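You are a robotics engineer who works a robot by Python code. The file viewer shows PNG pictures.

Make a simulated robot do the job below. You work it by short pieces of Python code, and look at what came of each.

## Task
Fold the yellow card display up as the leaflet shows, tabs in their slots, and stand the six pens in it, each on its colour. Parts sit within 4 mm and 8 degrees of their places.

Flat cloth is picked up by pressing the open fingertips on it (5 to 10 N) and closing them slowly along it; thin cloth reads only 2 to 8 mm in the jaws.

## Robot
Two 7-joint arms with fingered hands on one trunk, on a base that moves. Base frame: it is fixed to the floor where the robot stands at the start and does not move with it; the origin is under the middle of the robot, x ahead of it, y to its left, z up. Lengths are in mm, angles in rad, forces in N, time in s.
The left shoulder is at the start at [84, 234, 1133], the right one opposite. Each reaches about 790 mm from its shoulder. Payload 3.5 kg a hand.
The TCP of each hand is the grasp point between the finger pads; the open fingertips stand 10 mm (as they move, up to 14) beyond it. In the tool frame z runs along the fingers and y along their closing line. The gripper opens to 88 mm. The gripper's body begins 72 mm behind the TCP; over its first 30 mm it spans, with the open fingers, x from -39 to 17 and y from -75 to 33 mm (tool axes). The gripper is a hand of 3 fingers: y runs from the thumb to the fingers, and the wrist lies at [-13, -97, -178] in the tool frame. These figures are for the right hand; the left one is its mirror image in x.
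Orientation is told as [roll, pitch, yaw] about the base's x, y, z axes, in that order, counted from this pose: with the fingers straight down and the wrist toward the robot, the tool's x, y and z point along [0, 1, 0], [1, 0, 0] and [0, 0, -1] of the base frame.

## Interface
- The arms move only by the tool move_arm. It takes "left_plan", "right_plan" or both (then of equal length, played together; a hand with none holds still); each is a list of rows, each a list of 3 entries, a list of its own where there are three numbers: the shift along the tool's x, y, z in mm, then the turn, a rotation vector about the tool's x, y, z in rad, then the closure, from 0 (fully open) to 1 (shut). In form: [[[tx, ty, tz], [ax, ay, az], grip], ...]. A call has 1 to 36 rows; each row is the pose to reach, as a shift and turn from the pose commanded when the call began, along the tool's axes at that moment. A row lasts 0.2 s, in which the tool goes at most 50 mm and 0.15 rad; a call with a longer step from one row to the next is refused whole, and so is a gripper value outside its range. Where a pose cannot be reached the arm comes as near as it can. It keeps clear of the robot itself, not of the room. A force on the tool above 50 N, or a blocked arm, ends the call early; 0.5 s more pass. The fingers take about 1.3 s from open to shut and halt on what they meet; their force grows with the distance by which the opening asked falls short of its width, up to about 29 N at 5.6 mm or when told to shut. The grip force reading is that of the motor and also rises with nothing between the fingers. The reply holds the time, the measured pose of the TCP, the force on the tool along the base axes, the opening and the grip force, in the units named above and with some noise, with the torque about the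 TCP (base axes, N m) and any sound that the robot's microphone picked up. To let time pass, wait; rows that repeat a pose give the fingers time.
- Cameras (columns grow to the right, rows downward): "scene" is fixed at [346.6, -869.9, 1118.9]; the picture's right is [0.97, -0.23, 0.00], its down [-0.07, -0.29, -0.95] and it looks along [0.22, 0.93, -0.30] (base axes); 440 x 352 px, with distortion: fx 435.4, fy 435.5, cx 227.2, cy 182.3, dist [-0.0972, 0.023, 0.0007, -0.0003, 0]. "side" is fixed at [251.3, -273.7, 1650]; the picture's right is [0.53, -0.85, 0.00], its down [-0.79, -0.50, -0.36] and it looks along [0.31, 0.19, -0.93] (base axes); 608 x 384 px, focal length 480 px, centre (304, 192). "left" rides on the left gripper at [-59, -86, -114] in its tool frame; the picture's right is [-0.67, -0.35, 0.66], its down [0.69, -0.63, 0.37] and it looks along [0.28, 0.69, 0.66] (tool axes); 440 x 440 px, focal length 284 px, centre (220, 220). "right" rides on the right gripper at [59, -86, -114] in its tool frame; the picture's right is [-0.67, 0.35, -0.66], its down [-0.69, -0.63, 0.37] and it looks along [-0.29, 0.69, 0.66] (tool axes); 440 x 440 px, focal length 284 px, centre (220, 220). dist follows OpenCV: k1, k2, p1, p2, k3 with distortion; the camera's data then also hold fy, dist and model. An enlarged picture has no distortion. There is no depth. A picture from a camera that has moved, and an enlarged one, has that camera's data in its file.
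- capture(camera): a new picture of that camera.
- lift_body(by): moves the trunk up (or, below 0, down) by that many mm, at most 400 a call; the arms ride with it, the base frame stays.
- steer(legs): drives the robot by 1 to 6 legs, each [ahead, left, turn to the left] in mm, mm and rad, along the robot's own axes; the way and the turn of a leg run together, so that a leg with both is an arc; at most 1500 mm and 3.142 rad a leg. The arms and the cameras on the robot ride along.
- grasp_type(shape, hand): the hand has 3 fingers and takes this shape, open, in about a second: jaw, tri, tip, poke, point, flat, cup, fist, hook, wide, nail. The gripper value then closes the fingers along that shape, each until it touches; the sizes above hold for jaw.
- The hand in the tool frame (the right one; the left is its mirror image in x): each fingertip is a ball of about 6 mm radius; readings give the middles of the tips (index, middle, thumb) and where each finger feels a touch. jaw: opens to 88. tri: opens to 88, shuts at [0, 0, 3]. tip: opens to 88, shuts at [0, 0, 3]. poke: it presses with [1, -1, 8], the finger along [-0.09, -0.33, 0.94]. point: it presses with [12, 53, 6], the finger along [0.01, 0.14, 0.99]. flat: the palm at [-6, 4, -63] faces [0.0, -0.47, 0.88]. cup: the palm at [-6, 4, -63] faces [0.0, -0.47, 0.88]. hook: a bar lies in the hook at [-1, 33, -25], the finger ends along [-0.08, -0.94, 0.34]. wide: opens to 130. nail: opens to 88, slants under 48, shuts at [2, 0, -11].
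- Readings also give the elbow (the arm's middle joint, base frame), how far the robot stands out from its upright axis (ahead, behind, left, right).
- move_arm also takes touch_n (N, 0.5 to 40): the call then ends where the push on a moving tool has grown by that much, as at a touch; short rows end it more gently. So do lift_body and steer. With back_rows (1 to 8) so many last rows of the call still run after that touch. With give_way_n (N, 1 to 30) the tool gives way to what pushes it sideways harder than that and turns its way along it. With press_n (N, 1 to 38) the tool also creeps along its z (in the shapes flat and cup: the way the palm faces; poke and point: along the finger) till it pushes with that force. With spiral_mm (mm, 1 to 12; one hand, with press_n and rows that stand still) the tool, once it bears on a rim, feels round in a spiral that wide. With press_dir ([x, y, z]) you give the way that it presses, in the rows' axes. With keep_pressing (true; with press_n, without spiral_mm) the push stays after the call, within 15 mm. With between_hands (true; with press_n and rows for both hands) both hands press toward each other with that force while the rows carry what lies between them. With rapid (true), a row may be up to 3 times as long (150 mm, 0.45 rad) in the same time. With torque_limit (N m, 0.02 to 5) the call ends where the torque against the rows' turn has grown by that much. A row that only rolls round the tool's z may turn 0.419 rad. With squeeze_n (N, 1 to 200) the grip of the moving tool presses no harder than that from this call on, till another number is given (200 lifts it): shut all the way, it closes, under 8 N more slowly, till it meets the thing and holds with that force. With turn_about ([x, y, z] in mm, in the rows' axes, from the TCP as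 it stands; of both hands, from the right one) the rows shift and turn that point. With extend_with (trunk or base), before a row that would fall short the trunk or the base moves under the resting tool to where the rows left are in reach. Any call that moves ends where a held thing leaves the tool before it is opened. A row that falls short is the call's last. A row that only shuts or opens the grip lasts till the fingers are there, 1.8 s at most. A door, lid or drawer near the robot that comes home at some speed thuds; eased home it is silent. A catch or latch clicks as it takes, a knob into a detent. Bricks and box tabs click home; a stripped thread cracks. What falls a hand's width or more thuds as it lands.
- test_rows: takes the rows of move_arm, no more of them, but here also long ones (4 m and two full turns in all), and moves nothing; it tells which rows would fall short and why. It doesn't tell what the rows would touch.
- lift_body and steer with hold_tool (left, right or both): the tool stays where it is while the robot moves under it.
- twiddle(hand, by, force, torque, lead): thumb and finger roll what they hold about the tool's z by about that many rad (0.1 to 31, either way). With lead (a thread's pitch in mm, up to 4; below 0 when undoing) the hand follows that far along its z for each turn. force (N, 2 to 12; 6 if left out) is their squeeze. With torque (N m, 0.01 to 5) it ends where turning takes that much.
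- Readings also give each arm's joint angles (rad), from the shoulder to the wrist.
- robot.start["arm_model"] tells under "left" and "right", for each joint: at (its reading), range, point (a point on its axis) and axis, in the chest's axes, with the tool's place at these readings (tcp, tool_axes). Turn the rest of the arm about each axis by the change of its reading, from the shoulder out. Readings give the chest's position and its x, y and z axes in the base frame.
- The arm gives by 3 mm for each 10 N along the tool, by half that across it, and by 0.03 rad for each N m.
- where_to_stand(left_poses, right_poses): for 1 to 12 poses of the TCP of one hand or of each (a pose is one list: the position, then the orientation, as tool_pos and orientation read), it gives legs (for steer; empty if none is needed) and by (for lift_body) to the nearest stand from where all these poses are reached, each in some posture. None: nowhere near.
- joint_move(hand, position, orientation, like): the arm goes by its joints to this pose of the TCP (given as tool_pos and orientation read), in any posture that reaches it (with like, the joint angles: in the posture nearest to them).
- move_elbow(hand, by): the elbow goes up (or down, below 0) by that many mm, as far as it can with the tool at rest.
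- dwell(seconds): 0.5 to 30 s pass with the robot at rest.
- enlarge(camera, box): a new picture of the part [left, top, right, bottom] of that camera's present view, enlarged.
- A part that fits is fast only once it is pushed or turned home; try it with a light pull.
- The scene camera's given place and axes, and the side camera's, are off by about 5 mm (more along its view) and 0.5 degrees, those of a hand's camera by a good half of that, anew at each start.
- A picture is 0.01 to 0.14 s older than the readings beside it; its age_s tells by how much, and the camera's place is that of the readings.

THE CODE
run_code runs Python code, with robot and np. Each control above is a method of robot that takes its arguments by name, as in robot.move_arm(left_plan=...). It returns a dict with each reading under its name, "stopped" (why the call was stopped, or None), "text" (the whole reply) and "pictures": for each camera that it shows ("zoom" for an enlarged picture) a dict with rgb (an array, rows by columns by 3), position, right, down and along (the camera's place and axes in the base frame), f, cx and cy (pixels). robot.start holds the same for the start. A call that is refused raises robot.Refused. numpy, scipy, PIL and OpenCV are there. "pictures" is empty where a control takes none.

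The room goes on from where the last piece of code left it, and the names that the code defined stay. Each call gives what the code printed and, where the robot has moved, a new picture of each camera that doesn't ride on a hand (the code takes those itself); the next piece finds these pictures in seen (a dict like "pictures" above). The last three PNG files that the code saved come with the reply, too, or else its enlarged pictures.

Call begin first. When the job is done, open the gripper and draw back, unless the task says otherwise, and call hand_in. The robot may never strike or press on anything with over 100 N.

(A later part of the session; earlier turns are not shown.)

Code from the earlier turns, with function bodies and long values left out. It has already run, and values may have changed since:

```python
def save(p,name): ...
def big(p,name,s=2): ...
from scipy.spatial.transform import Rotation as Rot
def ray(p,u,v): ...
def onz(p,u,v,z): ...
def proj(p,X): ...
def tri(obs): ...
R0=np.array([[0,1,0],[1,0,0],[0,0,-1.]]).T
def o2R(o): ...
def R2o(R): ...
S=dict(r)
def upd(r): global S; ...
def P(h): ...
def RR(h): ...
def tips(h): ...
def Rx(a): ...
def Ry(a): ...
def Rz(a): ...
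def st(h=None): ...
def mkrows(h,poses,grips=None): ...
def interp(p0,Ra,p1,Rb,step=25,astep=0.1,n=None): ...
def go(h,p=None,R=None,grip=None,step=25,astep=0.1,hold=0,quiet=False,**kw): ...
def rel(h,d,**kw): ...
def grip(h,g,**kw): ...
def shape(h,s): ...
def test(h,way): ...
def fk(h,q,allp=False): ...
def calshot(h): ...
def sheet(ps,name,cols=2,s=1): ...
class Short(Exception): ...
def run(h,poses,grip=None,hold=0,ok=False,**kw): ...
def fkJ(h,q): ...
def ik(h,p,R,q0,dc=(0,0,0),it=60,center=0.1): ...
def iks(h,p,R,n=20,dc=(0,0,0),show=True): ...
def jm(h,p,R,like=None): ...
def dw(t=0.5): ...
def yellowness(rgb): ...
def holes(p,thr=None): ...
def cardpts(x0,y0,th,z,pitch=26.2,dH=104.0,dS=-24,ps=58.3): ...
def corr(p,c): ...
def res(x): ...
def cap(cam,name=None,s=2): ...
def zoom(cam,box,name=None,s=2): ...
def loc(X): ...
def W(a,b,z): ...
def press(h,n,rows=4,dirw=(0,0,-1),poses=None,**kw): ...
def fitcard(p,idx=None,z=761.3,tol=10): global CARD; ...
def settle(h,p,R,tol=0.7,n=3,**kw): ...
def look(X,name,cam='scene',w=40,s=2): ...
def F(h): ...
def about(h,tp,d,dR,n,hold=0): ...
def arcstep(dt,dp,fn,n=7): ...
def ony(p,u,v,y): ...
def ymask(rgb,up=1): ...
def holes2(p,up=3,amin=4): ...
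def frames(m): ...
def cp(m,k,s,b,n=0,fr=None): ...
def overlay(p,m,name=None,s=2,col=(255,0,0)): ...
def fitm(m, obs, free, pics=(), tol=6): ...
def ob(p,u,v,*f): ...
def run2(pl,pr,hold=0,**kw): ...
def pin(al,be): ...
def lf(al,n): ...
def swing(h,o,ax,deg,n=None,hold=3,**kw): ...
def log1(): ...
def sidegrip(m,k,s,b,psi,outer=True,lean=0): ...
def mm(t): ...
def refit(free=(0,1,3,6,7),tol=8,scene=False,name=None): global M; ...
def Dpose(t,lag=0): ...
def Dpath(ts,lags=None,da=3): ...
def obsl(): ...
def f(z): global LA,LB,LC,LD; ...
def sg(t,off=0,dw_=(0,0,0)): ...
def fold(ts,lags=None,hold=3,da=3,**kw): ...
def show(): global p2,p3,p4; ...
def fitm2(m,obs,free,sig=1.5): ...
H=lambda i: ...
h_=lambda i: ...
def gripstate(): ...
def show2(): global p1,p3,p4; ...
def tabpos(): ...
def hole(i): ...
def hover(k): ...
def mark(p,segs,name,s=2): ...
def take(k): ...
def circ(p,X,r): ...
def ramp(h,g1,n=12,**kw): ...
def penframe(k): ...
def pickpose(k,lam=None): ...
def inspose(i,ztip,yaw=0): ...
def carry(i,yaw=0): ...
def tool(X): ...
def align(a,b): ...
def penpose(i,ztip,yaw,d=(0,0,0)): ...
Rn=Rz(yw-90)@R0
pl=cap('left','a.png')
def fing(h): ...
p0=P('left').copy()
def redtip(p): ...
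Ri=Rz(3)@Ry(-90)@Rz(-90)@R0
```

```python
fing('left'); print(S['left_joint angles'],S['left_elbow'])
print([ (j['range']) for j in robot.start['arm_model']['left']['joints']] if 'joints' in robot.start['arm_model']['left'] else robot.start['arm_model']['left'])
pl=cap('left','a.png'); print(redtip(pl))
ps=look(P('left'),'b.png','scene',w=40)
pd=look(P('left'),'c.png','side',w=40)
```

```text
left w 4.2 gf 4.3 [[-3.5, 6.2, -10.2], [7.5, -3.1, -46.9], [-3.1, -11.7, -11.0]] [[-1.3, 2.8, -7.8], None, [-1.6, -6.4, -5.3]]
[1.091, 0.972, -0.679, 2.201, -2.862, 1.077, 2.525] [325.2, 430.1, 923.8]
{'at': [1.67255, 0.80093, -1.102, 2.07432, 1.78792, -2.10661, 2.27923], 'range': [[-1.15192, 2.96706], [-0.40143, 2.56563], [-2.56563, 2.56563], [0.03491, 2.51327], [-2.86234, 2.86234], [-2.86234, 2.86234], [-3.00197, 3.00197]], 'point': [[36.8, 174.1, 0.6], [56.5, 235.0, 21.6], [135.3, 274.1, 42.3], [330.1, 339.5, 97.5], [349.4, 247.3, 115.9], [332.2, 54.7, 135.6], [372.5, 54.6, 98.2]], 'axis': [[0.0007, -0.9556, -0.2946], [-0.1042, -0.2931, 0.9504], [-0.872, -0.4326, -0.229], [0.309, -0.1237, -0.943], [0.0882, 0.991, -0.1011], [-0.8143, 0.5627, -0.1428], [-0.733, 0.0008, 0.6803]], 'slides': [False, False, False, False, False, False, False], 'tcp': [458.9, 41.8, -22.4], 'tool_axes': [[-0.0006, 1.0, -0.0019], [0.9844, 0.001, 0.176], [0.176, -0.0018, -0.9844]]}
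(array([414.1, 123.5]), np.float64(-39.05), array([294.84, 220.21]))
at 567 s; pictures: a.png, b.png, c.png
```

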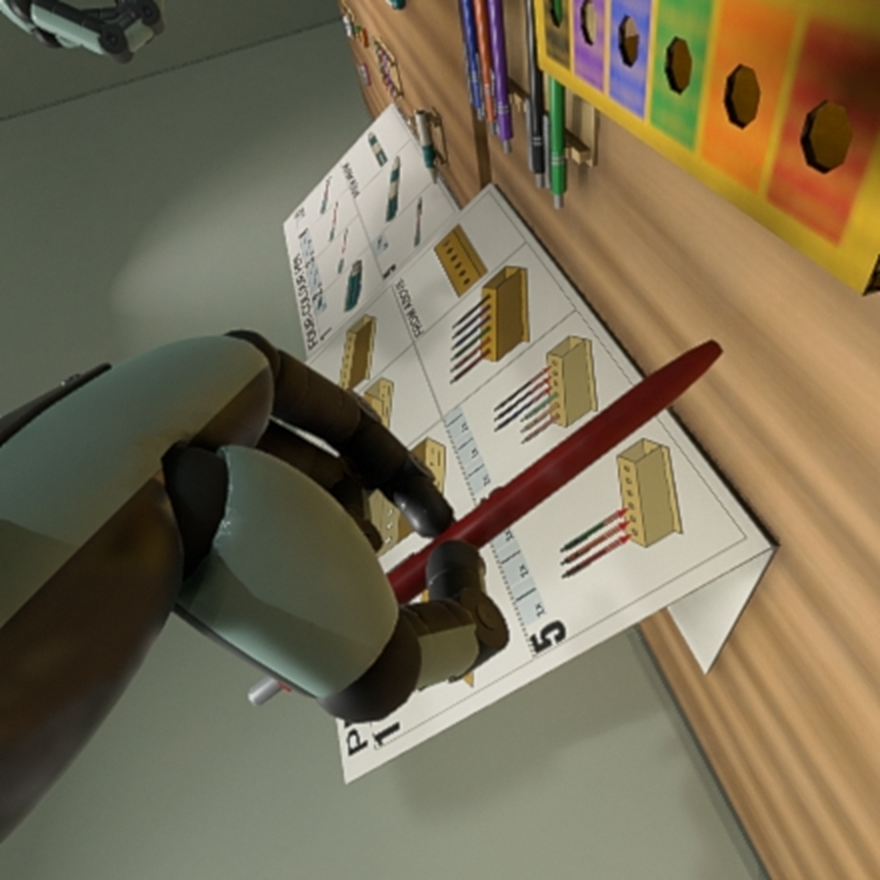

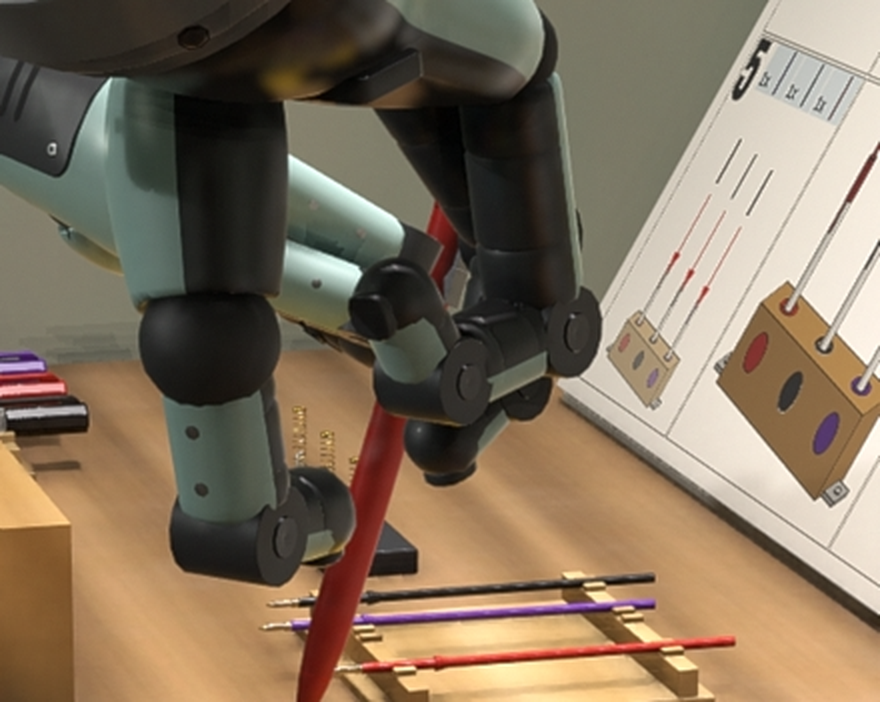

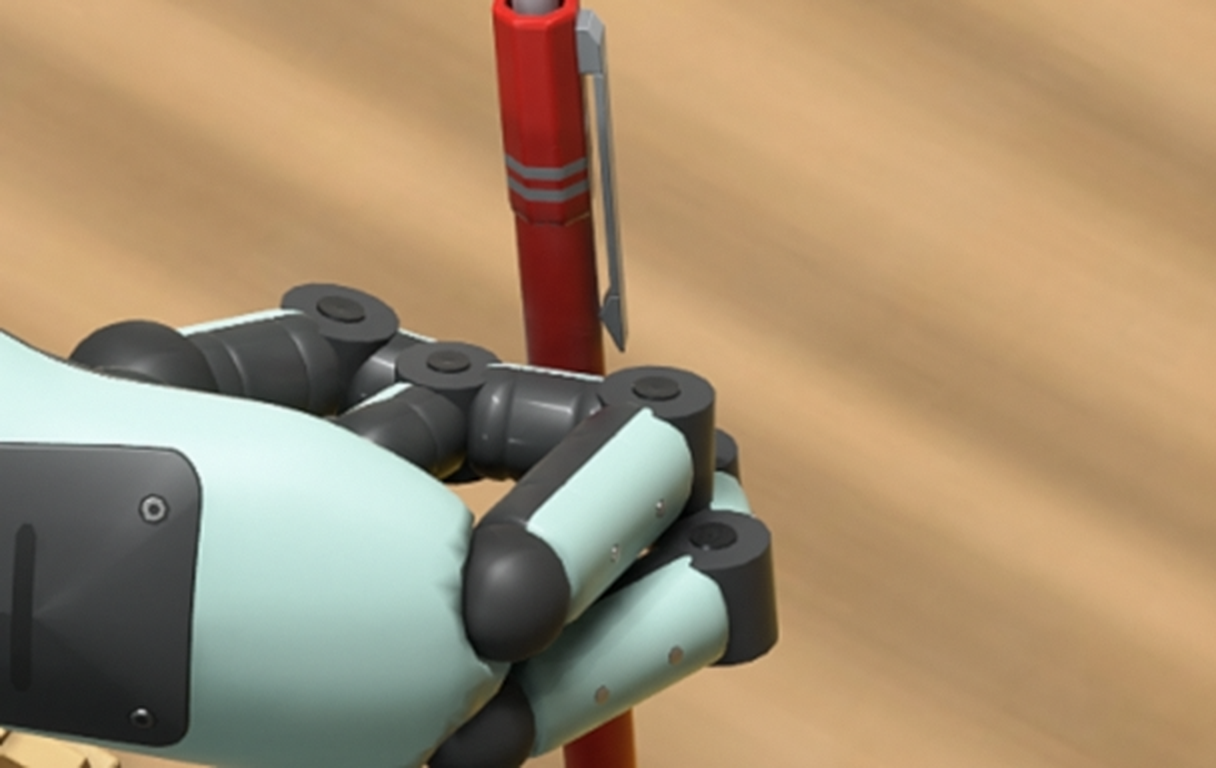

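```python
q0=np.array(S['left_joint angles'])
print(S['chest position'])
def pathq(h,way,q0,show=True,center=0.1):
    p0,Ra=P(h),RR(h); q=np.array(q0); out=[]
    for p,R in way:
        for pp,RRr in interp(p0,Ra,p,R,15,0.08):
            q,e,m,ps=ik(h,pp,RRr,q,it=25,center=center)
        p0,Ra=np.array(p,float),R
        if show: print('  ',np.array(p).round(),q.round(2),'err %.1f margin %.2f'%(e,m),'elbow',ps[3].round())
    return q
for yaw in (-45,-30,-15,3,15,30):
    print('yaw',yaw); R=Rz(yaw)@Ry(-90)@Rz(-90)@R0
    pathq('left',[([521,62,920],R),([521,62,840],R)],q0)
print(); iks('left',[521,62,880],Ri)
```

```text
[61.0, -0.6, 1032.5]
yaw -45
   [521  62 920] [ 0.71  0.85 -0.35  2.   -1.24  0.83  0.36] err 0.0 margin 0.51 elbow [257. 435. 845.]
   [521  62 840] [ 0.62  0.78 -0.43  1.87 -1.16  0.87  0.05] err 0.0 margin 0.64 elbow [233. 424. 818.]
yaw -30
   [521  62 920] [ 0.64  0.85 -0.37  2.19 -1.74  0.53  0.96] err 0.0 margin 0.32 elbow [238. 439. 836.]
   [521  62 840] [ 0.54  0.81 -0.48  2.06 -1.4   0.44  0.47] err 0.0 margin 0.45 elbow [211. 433. 813.]
yaw -15
   [521  62 920] [ 0.5   0.44 -0.22  2.33 -2.54  0.88  1.2 ] err 0.0 margin 0.18 elbow [201. 347. 755.]
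   [521  62 840] [ 0.34  0.4  -0.28  2.18 -2.3   0.66  0.9 ] err 0.0 margin 0.33 elbow [150. 342. 741.]
yaw 3
   [521  62 920] [ 0.43  0.14 -0.3   2.45 -2.84  1.1   1.29] err 99.1 margin 0.02 elbow [171. 264. 727.]
   [521  62 840] [ 0.18 -0.09 -0.24  2.25 -2.84  0.79  0.83] err 0.8 margin 0.02 elbow [ 89. 205. 721.]
yaw 15
   [521  62 920] [ 2.42  0.8  -2.16  2.49 -2.84  1.85  2.98] err 238.6 margin 0.02 elbow [ 370.  290. 1208.]
   [521  62 840] [ 2.38  0.55 -2.31  2.49 -2.84  1.94  2.98] err 291.2 margin 0.02 elbow [ 389.  223. 1186.]
yaw 30
   [521  62 920] [ 2.51  0.51 -2.18  2.45 -2.84  2.1   2.98] err 215.9 margin 0.02 elbow [ 367.  199. 1220.]
   [521  62 840] [ 2.38  0.3  -2.28  2.35 -2.84  2.16  2.98] err 247.8 margin 0.02 elbow [ 386.  151. 1168.]

   [ 0.38  0.28 -0.41  2.34  0.33 -0.82 -1.17] margin 0.17 elbow [157. 303. 730.]
   [ 0.67  0.75 -0.76  2.36  2.56  0.91  2.39] margin 0.16 elbow [245. 409. 812.]
   [ 0.87  0.91 -0.98  2.37 -0.2  -1.03  0.07] margin 0.15 elbow [284. 430. 864.]
   [ 1.48  1.05 -1.65  2.38 -0.22 -1.38  0.74] margin 0.14 elbow [359. 418. 994.]
   [ 1.92  0.92 -2.13  2.37  2.03  1.68 -2.97] margin 0.03 elbow [ 393.  360. 1080.]
at 567 s; pictures: none, as the robot has not moved
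```

```python
tg=P('left')+RR('left')@np.array([-81,-2,0])
print(tg)
ps=look(tg,'b.png','scene',w=30)
pd=look(P('left'),'c.png','side',w=70)
pl=cap('left')
```

```text
[541.23  71.13 840.1 ]
at 567 s; pictures: b.png, c.png
```

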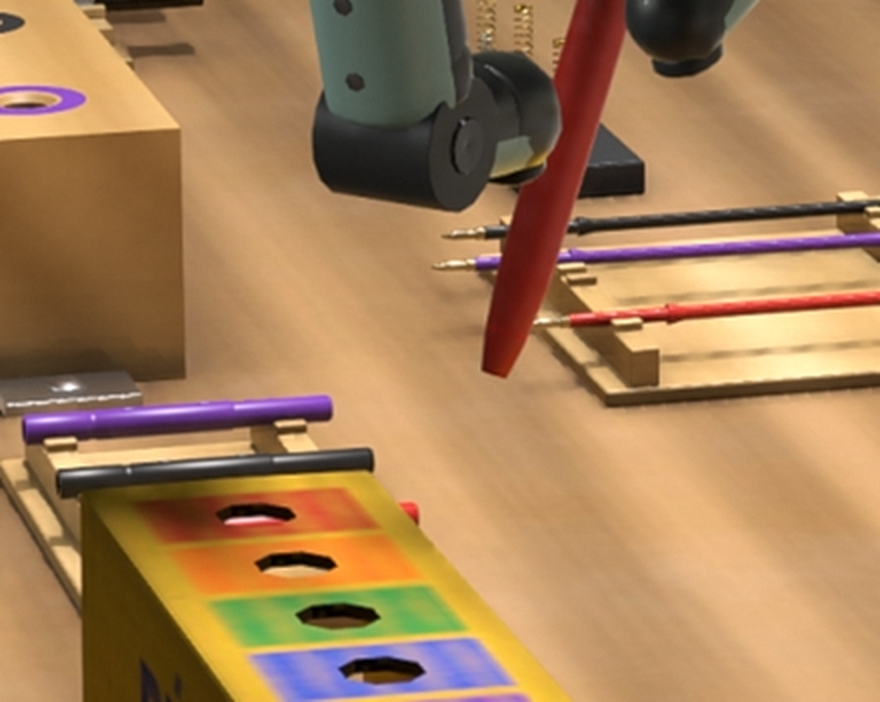

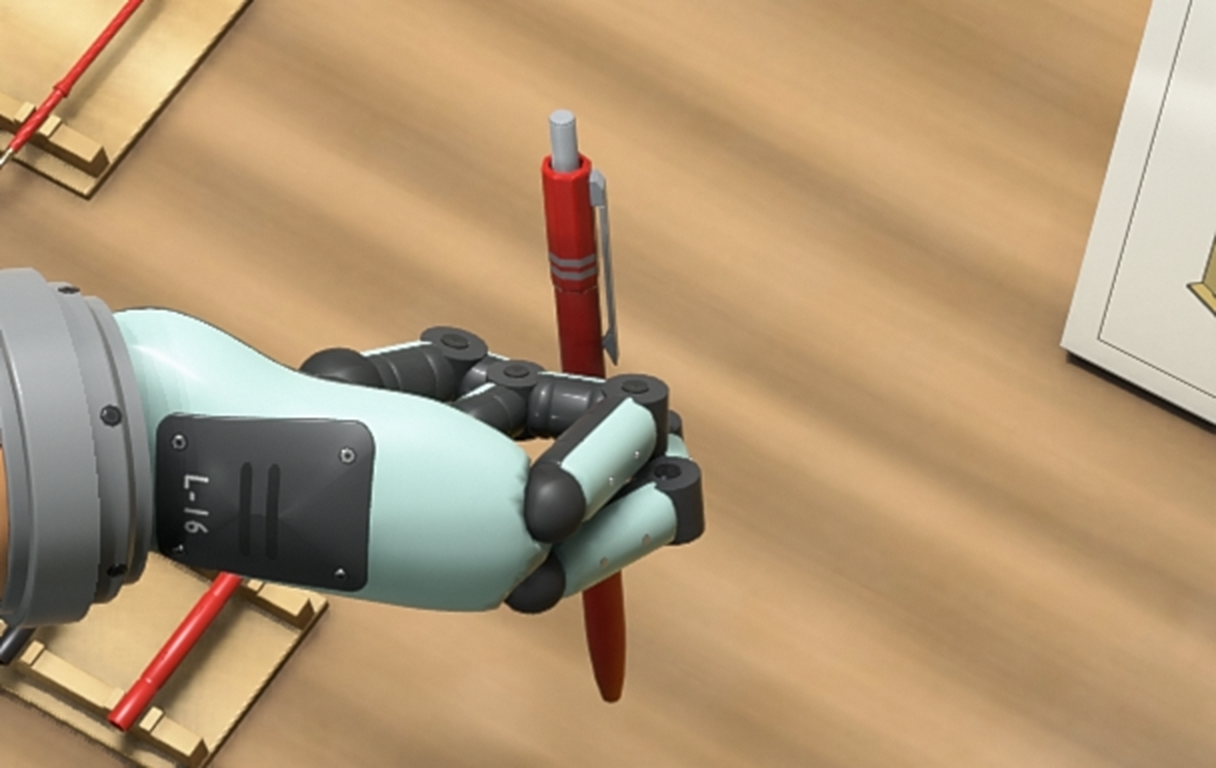

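```python
def toolh(h,X): return RR(h).T@(np.array(X)-P(h))
T,e=tri([(ps,494/2,375/2),(pd,611/2,696/2),(pl,718/2,347/2)]); print(T,e,toolh('left',T))
E,e=tri([(pd,563/2,118/2),(pl,253/2,697/2)]); print(E,e,toolh('left',E),np.linalg.norm(E-T))
u=(E-T)/np.linalg.norm(E-T); print(u,RR('left').T@u, np.degrees(np.arccos(u[2])))
print(toolh('left',T+u*80))
```

```text
[550.71  69.7  836.18] [0.2, 0.3, 0.3] [-79.56  -0.01  10.06]
[599.88  93.57 972.45] [0.1, 0.1] [ 64.11  -2.78 -20.05] 146.8230387369921
[0.33 0.16 0.93] [ 0.98 -0.02 -0.21] 21.85519552045056
[-1.28 -1.52 -6.34]
at 567 s; pictures: none, as the robot has not moved
```

```python
PTl=toolh('left',T); PAl=RR('left').T@u
Rv=align(u,np.array([0,0,1.]))@RR('left')
print(Rv.round(2))
a1,b1=hole(1); print(a1,b1)
def lpose(ztip,psi,d=(0,0,0)):
    R=Rz(psi)@Rv; c=(a1+b1)/2; c[2]=ztip
    return c+np.array(d)-R@PTl,R
for psi in (-40,-30,-20,-10,0):
    print('psi',psi)
    p,R=lpose(830,psi); p2,_=lpose(765,psi)
    pathq('left',[((P('left')+p)/2,Rot.from_rotvec(Rot.from_matrix(R@RR('left').T).as_rotvec()/2).as_matrix()@RR('left')),(p,R),(p2,R)],q0,center=0.02)
    print('   cam',(p2+R@np.array([-59,-86,-114])).round(),'wrist',(p2+R@np.array([13,-97,-178])).round())
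    poses=interp(P('left'),RR('left'),p,R,8,0.04)+interp(p,R,p2,R,8,0.04)
    print('   ',len(poses),robot.test_rows(left_plan=mkrows('left',poses[:36]))['text'])
```

```text
[[ 0.21  0.09  0.97]
 [ 0.   -1.    0.09]
 [ 0.98 -0.02 -0.21]]
[510.62  62.18 817.15] [511.01  62.2  761.  ]
psi -40
   [549.  69. 909.] [ 0.87  0.97 -0.53  2.23 -2.44  0.73  2.  ] err 0.0 margin 0.29 elbow [285. 447. 888.]
   [515.  57. 910.] [ 0.91  1.14 -0.66  2.18 -1.51  0.42  1.11] err 0.0 margin 0.33 elbow [276. 475. 927.]
   [515.  57. 845.] [ 0.78  1.04 -0.69  2.1  -1.42  0.41  0.83] err 0.0 margin 0.41 elbow [258. 465. 885.]
   cam [463. 199. 812.] wrist [429. 234. 896.]
    29 every row is in reach
left fingertips at the last pose, as now bent (base frame): [[503.0, 59.0, 845.0], [481.0, 84.0, 863.0], [513.0, 72.0, 846.0]]
psi -30
   [550.  70. 909.] [ 0.85  0.89 -0.5   2.26 -2.65  0.87  2.08] err 0.0 margin 0.21 elbow [286. 434. 870.]
   [516.  58. 910.] [ 0.77  0.97 -0.5   2.28 -2.24  0.61  1.63] err 0.0 margin 0.23 elbow [263. 454. 874.]
   [516.  58. 845.] [ 0.64  0.9  -0.56  2.2  -2.17  0.49  1.43] err 0.0 margin 0.32 elbow [236. 446. 841.]
   cam [440. 189. 812.] wrist [400. 217. 896.]
    26 every row is in reach
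left fingertips at the last pose, as now bent (base frame): [[504.0, 57.0, 845.0], [477.0, 79.0, 863.0], [511.0, 73.0, 846.0]]
psi -20
   [550.  70. 909.] [ 0.85  0.84 -0.5   2.3  -2.84  1.01  2.14] err 0.0 margin 0.02 elbow [289. 421. 860.]
   [517.  59. 910.] [ 0.7   0.79 -0.43  2.37 -2.69  0.87  1.79] err 0.0 margin 0.15 elbow [255. 421. 829.]
   [517.  59. 845.] [ 0.5   0.63 -0.41  2.27 -2.62  0.77  1.51] err 0.0 margin 0.24 elbow [203. 394. 780.]
   cam [419. 174. 812.] wrist [375. 196. 896.]
    22 every row is in reach
left fingertips at the last pose, as now bent (base frame): [[505.0, 56.0, 845.0], [475.0, 73.0, 863.0], [509.0, 72.0, 846.0]]
psi -10
   [550.  71. 909.] [ 0.89  0.83 -0.56  2.33 -2.84  1.12  2.25] err 47.6 margin 0.02 elbow [298. 417. 864.]
   [517.  60. 910.] [ 0.66  0.59 -0.41  2.43 -2.84  1.15  1.79] err 59.5 margin 0.02 elbow [247. 376. 790.]
   [517.  60. 845.] [ 0.37  0.21 -0.27  2.32 -2.84  1.07  1.23] err 24.4 margin 0.02 elbow [153. 287. 727.]
   cam [401. 157. 812.] wrist [354. 170. 896.]
    20 left hand would fall short: row 1, 2, 3, 4, 5, 6, 7, 8, 9, 10, 11, 12, 13, 14, 15, 16, 17, 18, 19, 20 (row 1: joint 5 at its end (1 is at the shoulder); short by 6.0 mm and 0.035 rad; another posture of the arm reaches the last pose; with extend_with the robot looks for a place from which the rows are in reach)
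left fingertips at the last pose, as now bent (base frame): [[506.0, 55.0, 845.0], [474.0, 66.0, 863.0], [507.0, 72.0, 846.0]]
psi 0
   [551.  71. 909.] [ 1.11  1.   -0.82  2.39 -2.84  1.2   2.61] err 100.0 margin 0.02 elbow [324. 434. 929.]
   [517.  61. 910.] [ 1.81  1.13 -1.61  2.49 -2.84  1.49  2.98] err 198.8 margin 0.02 elbow [ 362.  413. 1081.]
   [517.  61. 845.] [ 1.8   1.07 -1.79  2.49 -2.84  1.53  2.98] err 249.9 margin 0.02 elbow [ 372.  401. 1069.]
   cam [386. 136. 812.] wrist [338. 141. 896.]
    19 left hand would fall short: row 1, 2, 3, 4, 5, 6, 7, 8, 9, 10, 11, 12, 13, 14, 15, 16, 17, 18, 19 (row 1: joint 5 at its end (1 is at the shoulder); short by 7.0 mm and 0.035 rad; another posture of the arm reaches the last pose; with extend_with the robot looks for a place from which the rows are in reach)
left fingertips at the last pose, as now bent (base frame): [[507.0, 54.0, 845.0], [474.0, 60.0, 863.0], [506.0, 71.0, 846.0]]
at 567 s; pictures: scene, side
```

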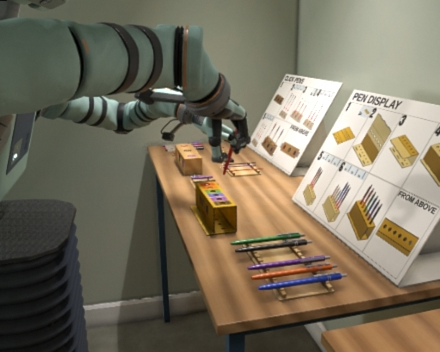

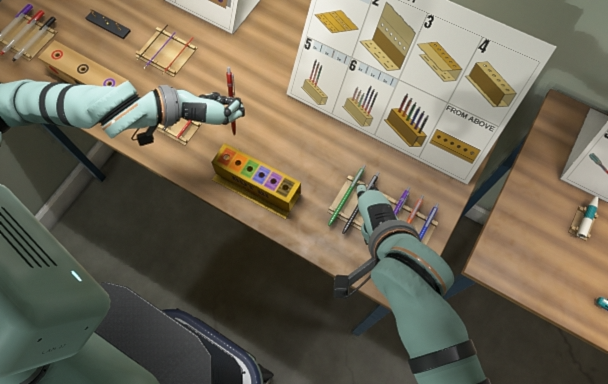

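```python
def eased(p0,Ra,p1,Rb,n):
    rv=Rot.from_matrix(Rb@Ra.T).as_rotvec(); out=[]
    for i in range(1,n+1):
        s=0.5-0.5*np.cos(np.pi*i/n); s=0.8*s+0.2*i/n
        out.append((p0+(np.array(p1)-p0)*s,Rot.from_rotvec(rv*s).as_matrix()@Ra))
    return out
def sm(h,p,R,n,**kw):
    r=run(h,eased(P(h),RR(h),np.array(p,float),R,n),**kw); return r
p,R=lpose(831,-30)
sm('left',p,R,16,hold=1); st('left'); fing('left')
pl=cap('left','a.png')
ps=look(np.array([511,62,830]),'b.png','scene',w=30)
pd=look(np.array([511,62,890]),'c.png','side',w=70)
```

```text
left [518.2  59.1 911.6] rpy [  78.     1.1 -114.8] F [-0.1, -0.1, -0.4] w 4.1 gf 5.1
   ! ['left_touch: [[0.4, 2.8, -6.6], -, [-1.1, -6.2, -6.1]]']
left w 4.1 gf 5.1 [[-3.5, 6.2, -10.2], [7.5, -3.1, -46.9], [-2.8, -9.9, -10.7]] [[0.4, 2.8, -6.6], None, [-1.1, -6.2, -6.1]]
at 571 s; pictures: scene, side, a.png, b.png, c.png
```

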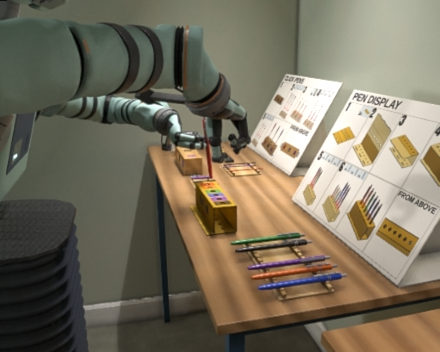

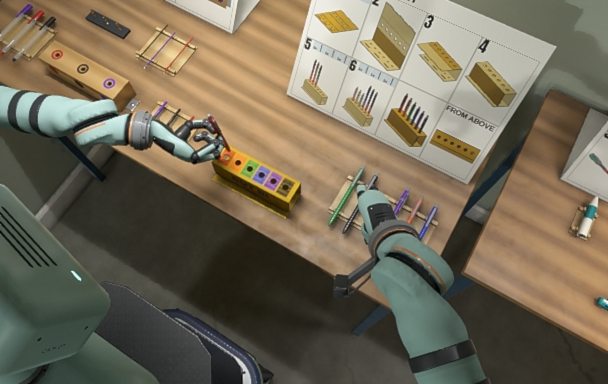

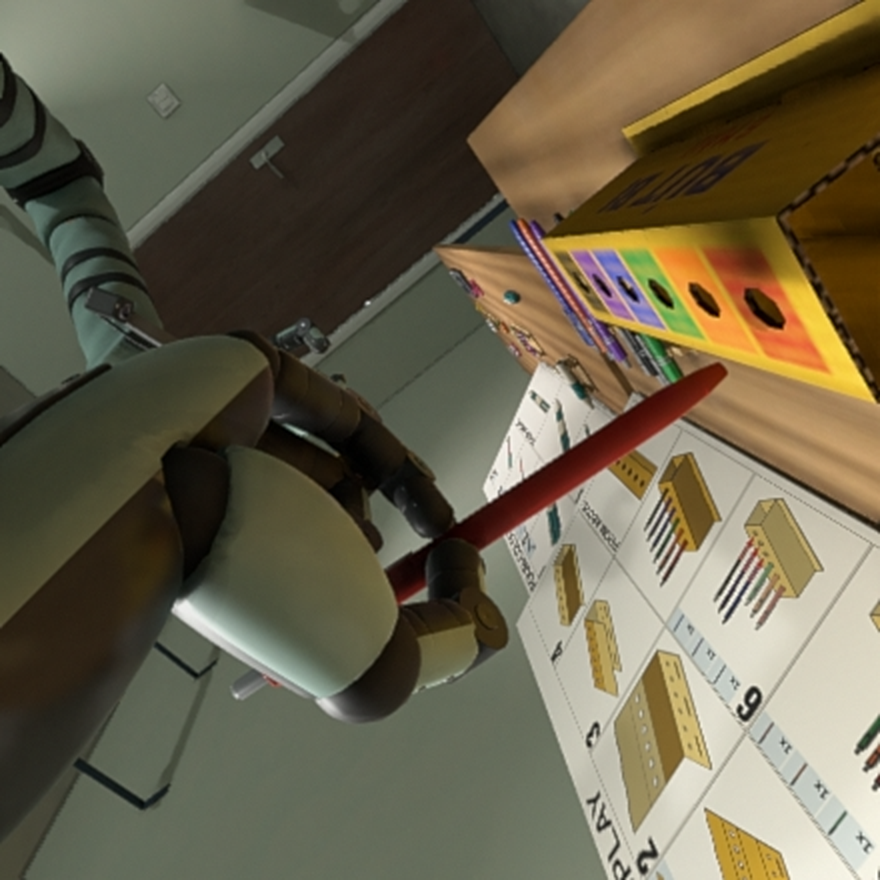

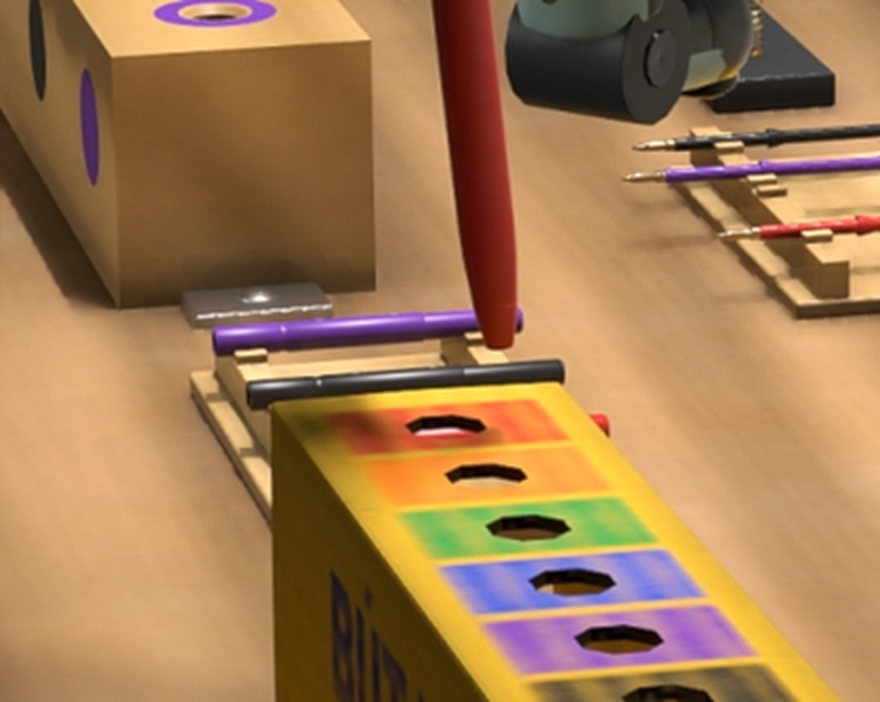

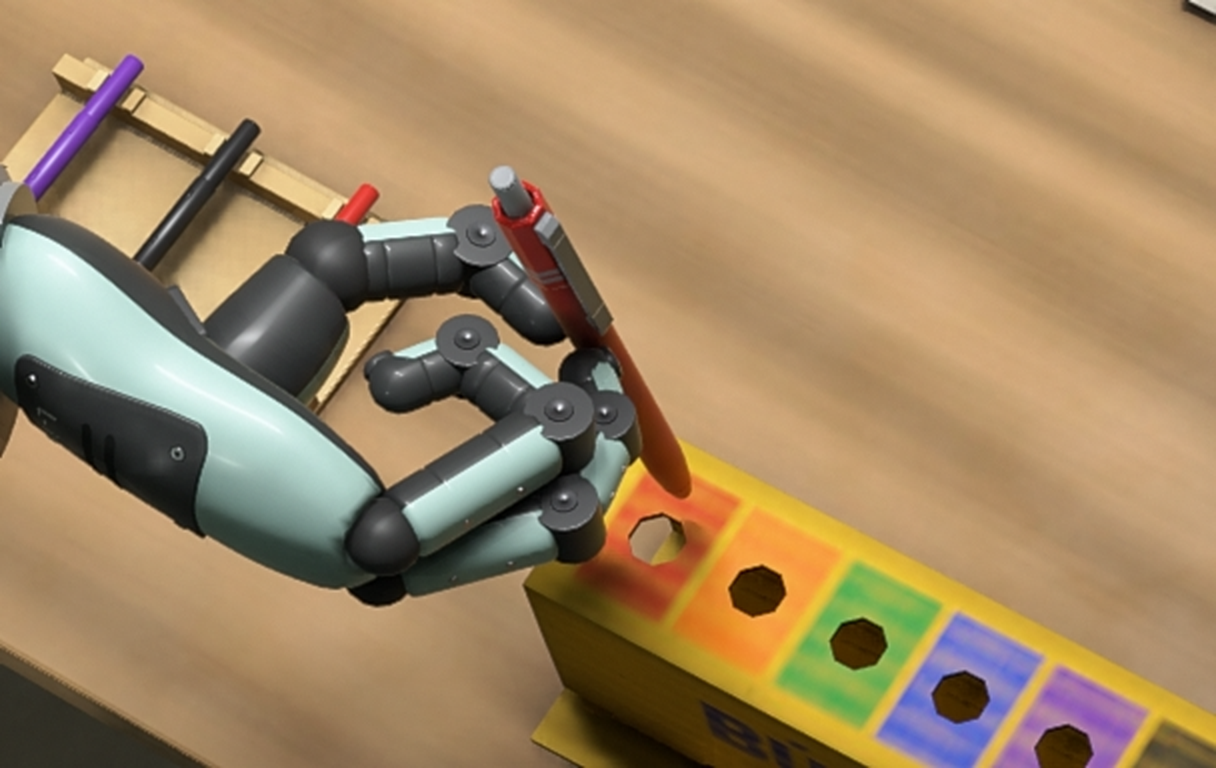

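```python
T,e=tri([(ps,499/2,345/2),(pd,682/2,490/2),(pl,724/2,368/2)]); print(T,e,toolh('left',T))
E,e2=tri([(pd,503/2,178/2),(pl,236/2,690/2)]); print(E,e2,toolh('left',E),np.linalg.norm(E-T))
u=(E-T)/np.linalg.norm(E-T); print(u,RR('left').T@u, np.degrees(np.arccos(u[2])), toolh('left',T+u*80))
assert max(e)<1.5 and abs(np.linalg.norm(E-T)-146.4)<2
PTl=toolh('left',T); PAl=RR('left').T@u
Rv=align(u,np.array([0,0,1.]))@RR('left')
p,R=lpose(826,0)
sm('left',p,R,6,hold=1); st('left'); fing('left')
pl=cap('left','a.png')
ps=look(np.array([511,62,830]),'b.png','scene',w=30)
pd=look(np.array([511,62,890]),'c.png','side',w=70)
```

```text
[518.64  58.86 831.96] [0.3, 0.3, 0.4] [-77.79   1.63  16.99]
[505.61  64.14 977.91] [0.3, 0.3] [ 62.06  -0.61 -26.99] 146.62772701626125
[-0.09  0.04  1.  ] [ 0.95 -0.02 -0.3 ] 5.502465104340328 [-1.49  0.41 -7.01]
left [517.3  59.9 904.7] rpy [  72.8    0.7 -114.9] F [-0.1, 0.3, -0.5] w 4.1 gf 5.2
   ! ['left_touch: [[-0.2, 3.3, -5.9], -, [0.2, -5.8, -6.0]]']
left w 4.1 gf 5.2 [[-3.5, 6.2, -10.2], [7.5, -3.1, -46.9], [-2.8, -9.9, -10.7]] [[-0.2, 3.3, -5.9], None, [0.2, -5.8, -6.0]]
at 572 s; pictures: scene, side, a.png, b.png, c.png
```

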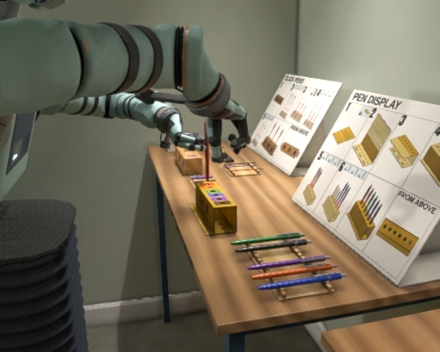

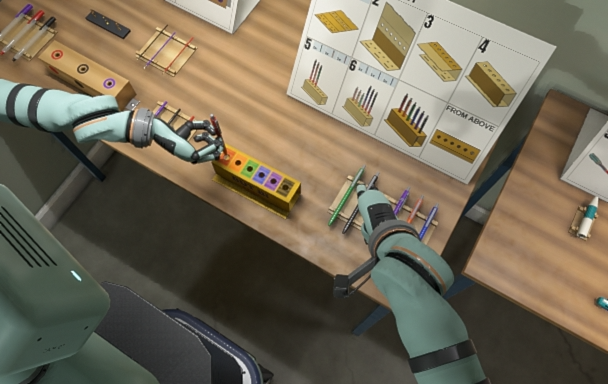

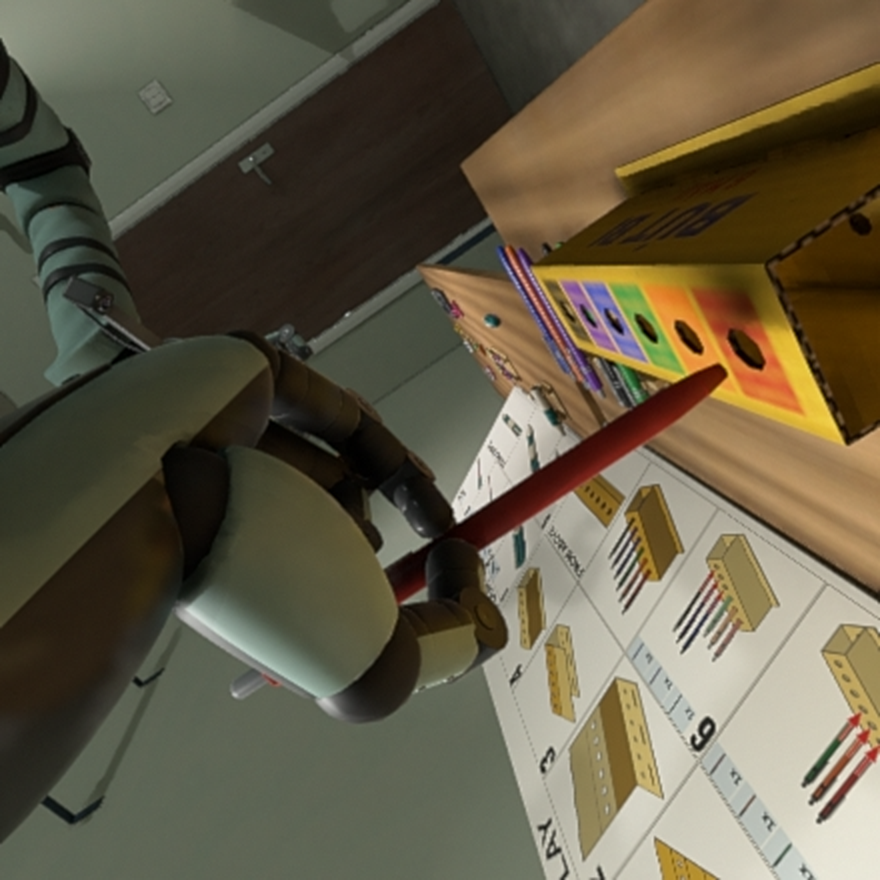

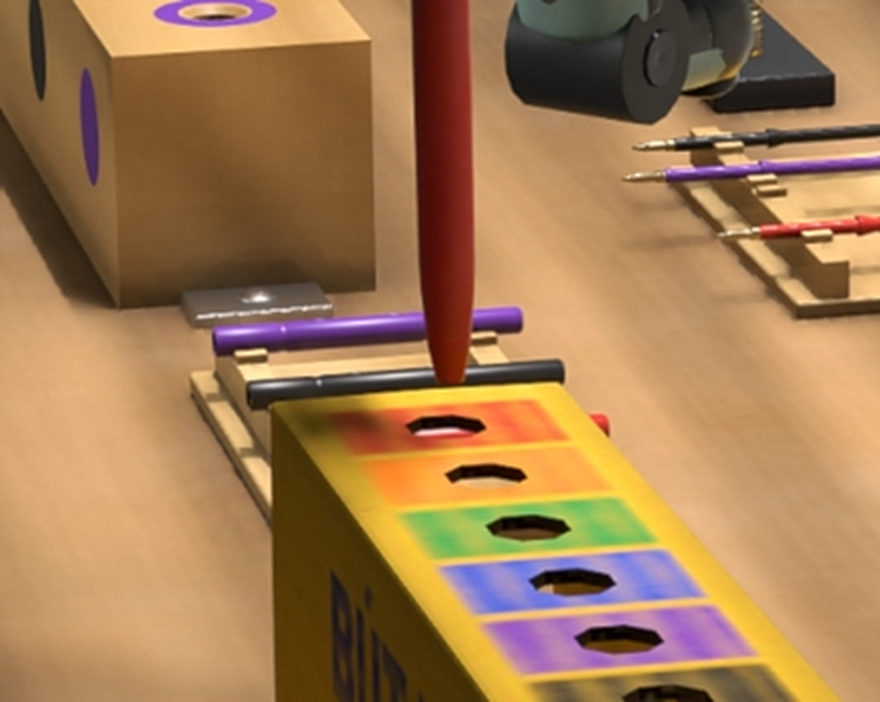

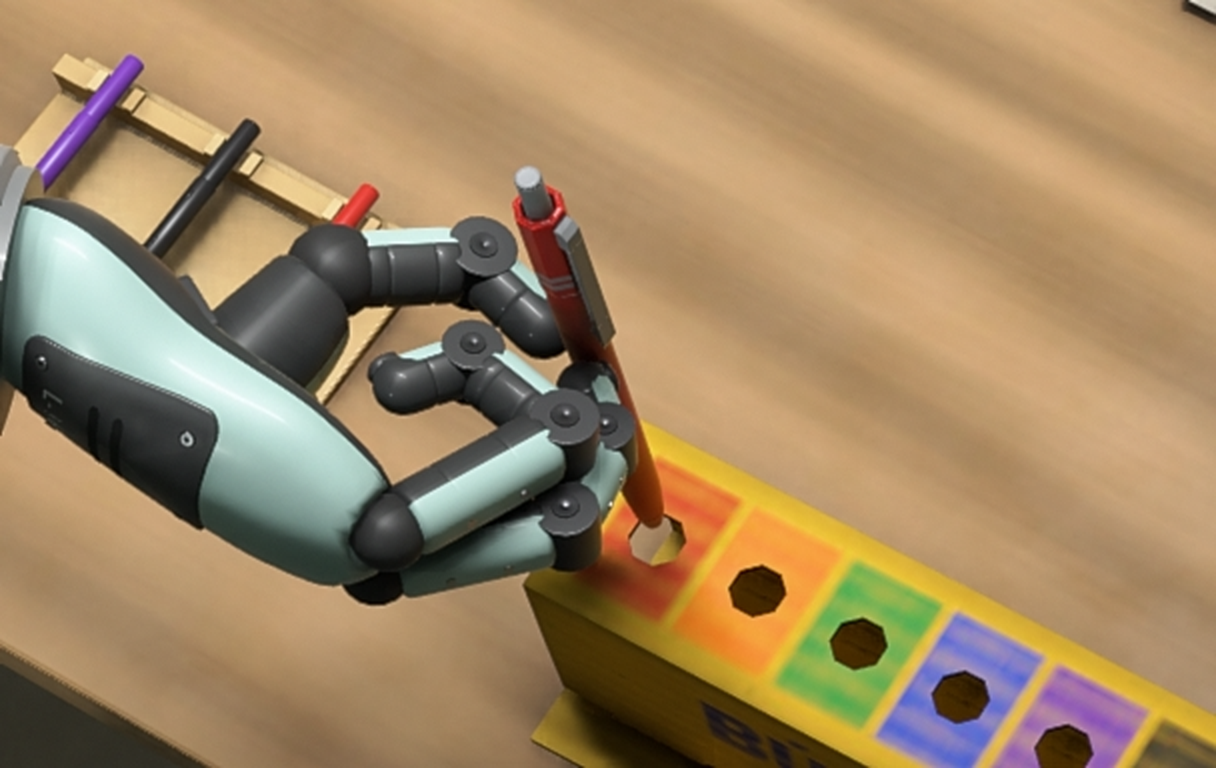

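```python
T,e=tri([(ps,452/2,381/2),(pd,653/2,520/2),(pl,724/2,370/2)]); print(T,e,toolh('left',T))
PTl=toolh('left',T)
p,R=lpose(770,0)
sm('left',p,R,12,hold=1); st('left'); fing('left')
pl=cap('left','a.png')
ps=look(np.array([511,62,790]),'b.png','scene',w=30)
pd=look(np.array([511,62,850]),'c.png','side',w=50)
```

```text
[511.84  62.74 825.6 ] [0.2, 0.3, 0.3] [-77.37   0.75  17.57]
left [515.   59.2 849.6] rpy [  72.2    0.7 -115. ] F [-0.2, 0.6, -0.8] w 4.1 gf 5.2
   ! ['left_touch: [[-0.5, 2.7, -5.5], -, [0.6, -5.8, -6.2]]']
left w 4.1 gf 5.2 [[-3.5, 6.2, -10.2], [7.5, -3.1, -46.9], [-2.8, -9.9, -10.7]] [[-0.5, 2.7, -5.5], None, [0.6, -5.8, -6.2]]
at 575 s; pictures: scene, side, a.png, b.png, c.png
```

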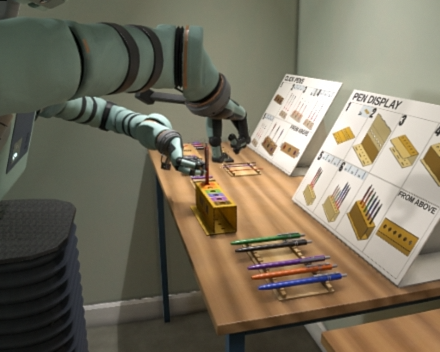

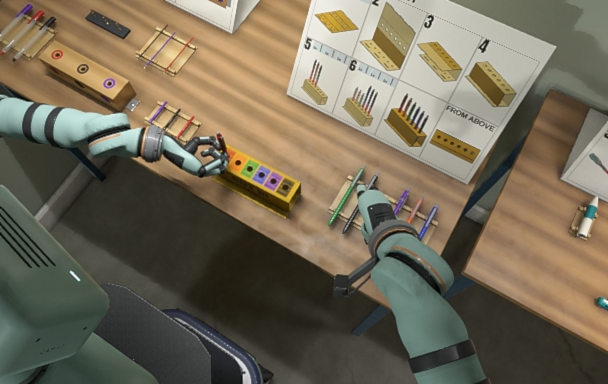

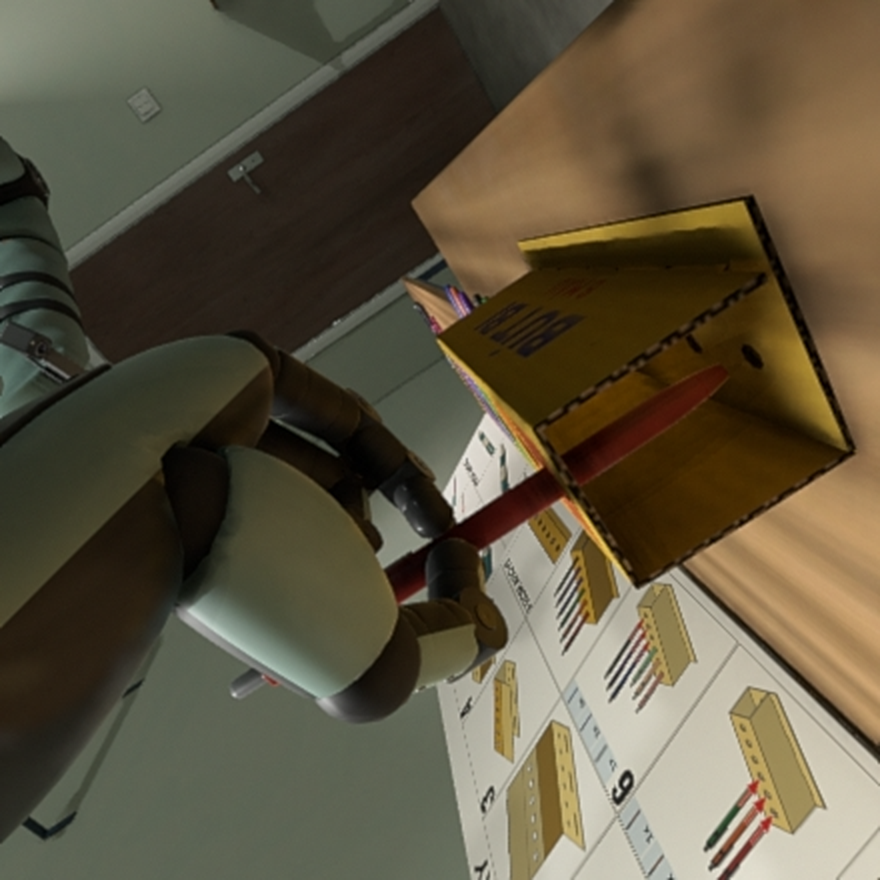

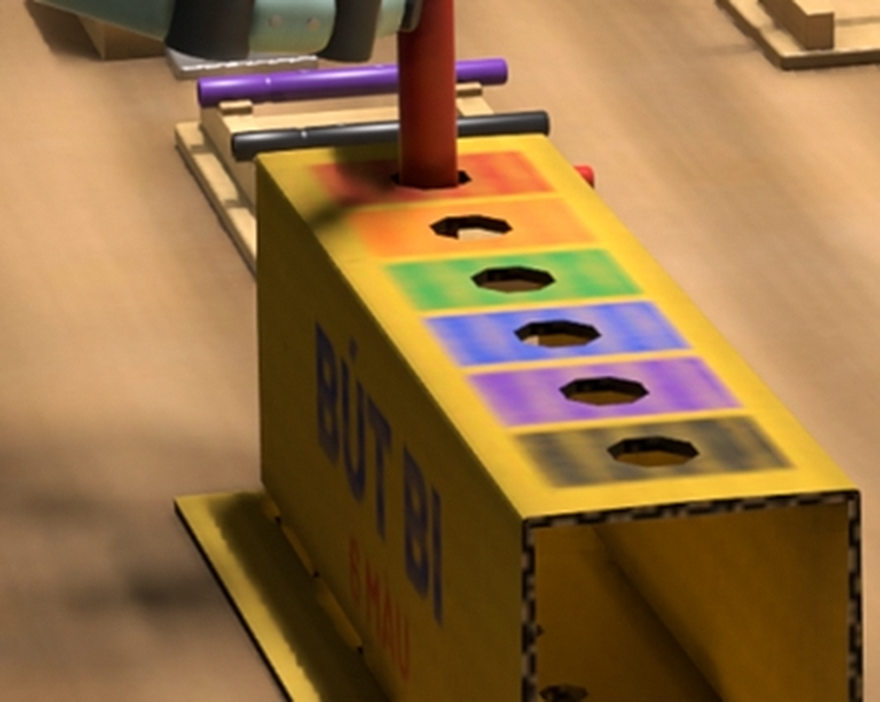

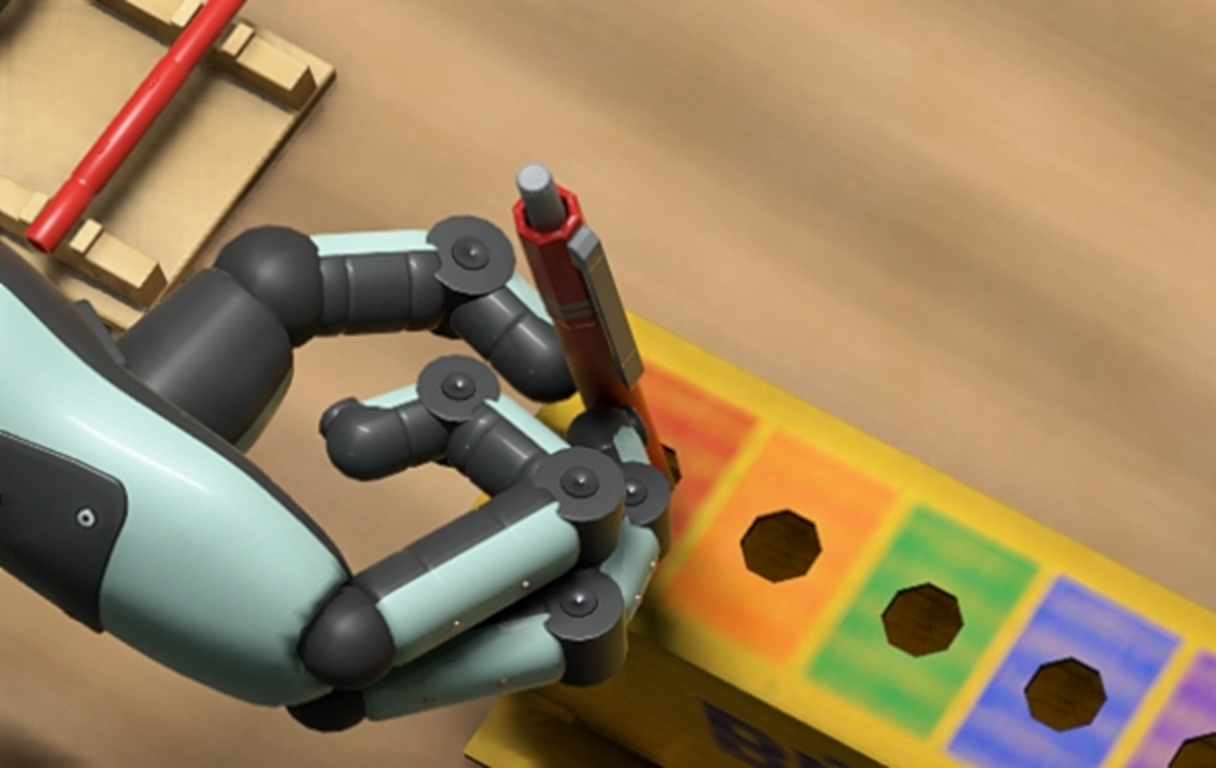

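```python
print(P('left')+RR('left')@PTl)
p,R=lpose(761.0,0,(0.3,0,0))
sm('left',p,R,5,hold=2); st('left'); fing('left'); print(P('left')+RR('left')@PTl)
pl=cap('left'); z=look(b1,'a.png','left',w=45)
```

```text
[508.9   62.35 770.56]
left [516.7  57.  840. ] rpy [  72.7    1.3 -114.8] F [0.21, -0.01, 0.0] w 3.4 gf 5.1
   ! ['left_touch: [[0.1, 3.4, -6.9], -, [0.3, -5.8, -6.2]]']
left w 3.4 gf 5.1 [[-2.3, 6.7, -9.8], [7.5, -3.1, -46.9], [-2.8, -9.9, -10.7]] [[0.1, 3.4, -6.9], None, [0.3, -5.8, -6.2]]
[511.43  60.62 760.92]
at 576 s; pictures: scene, side, a.png
```

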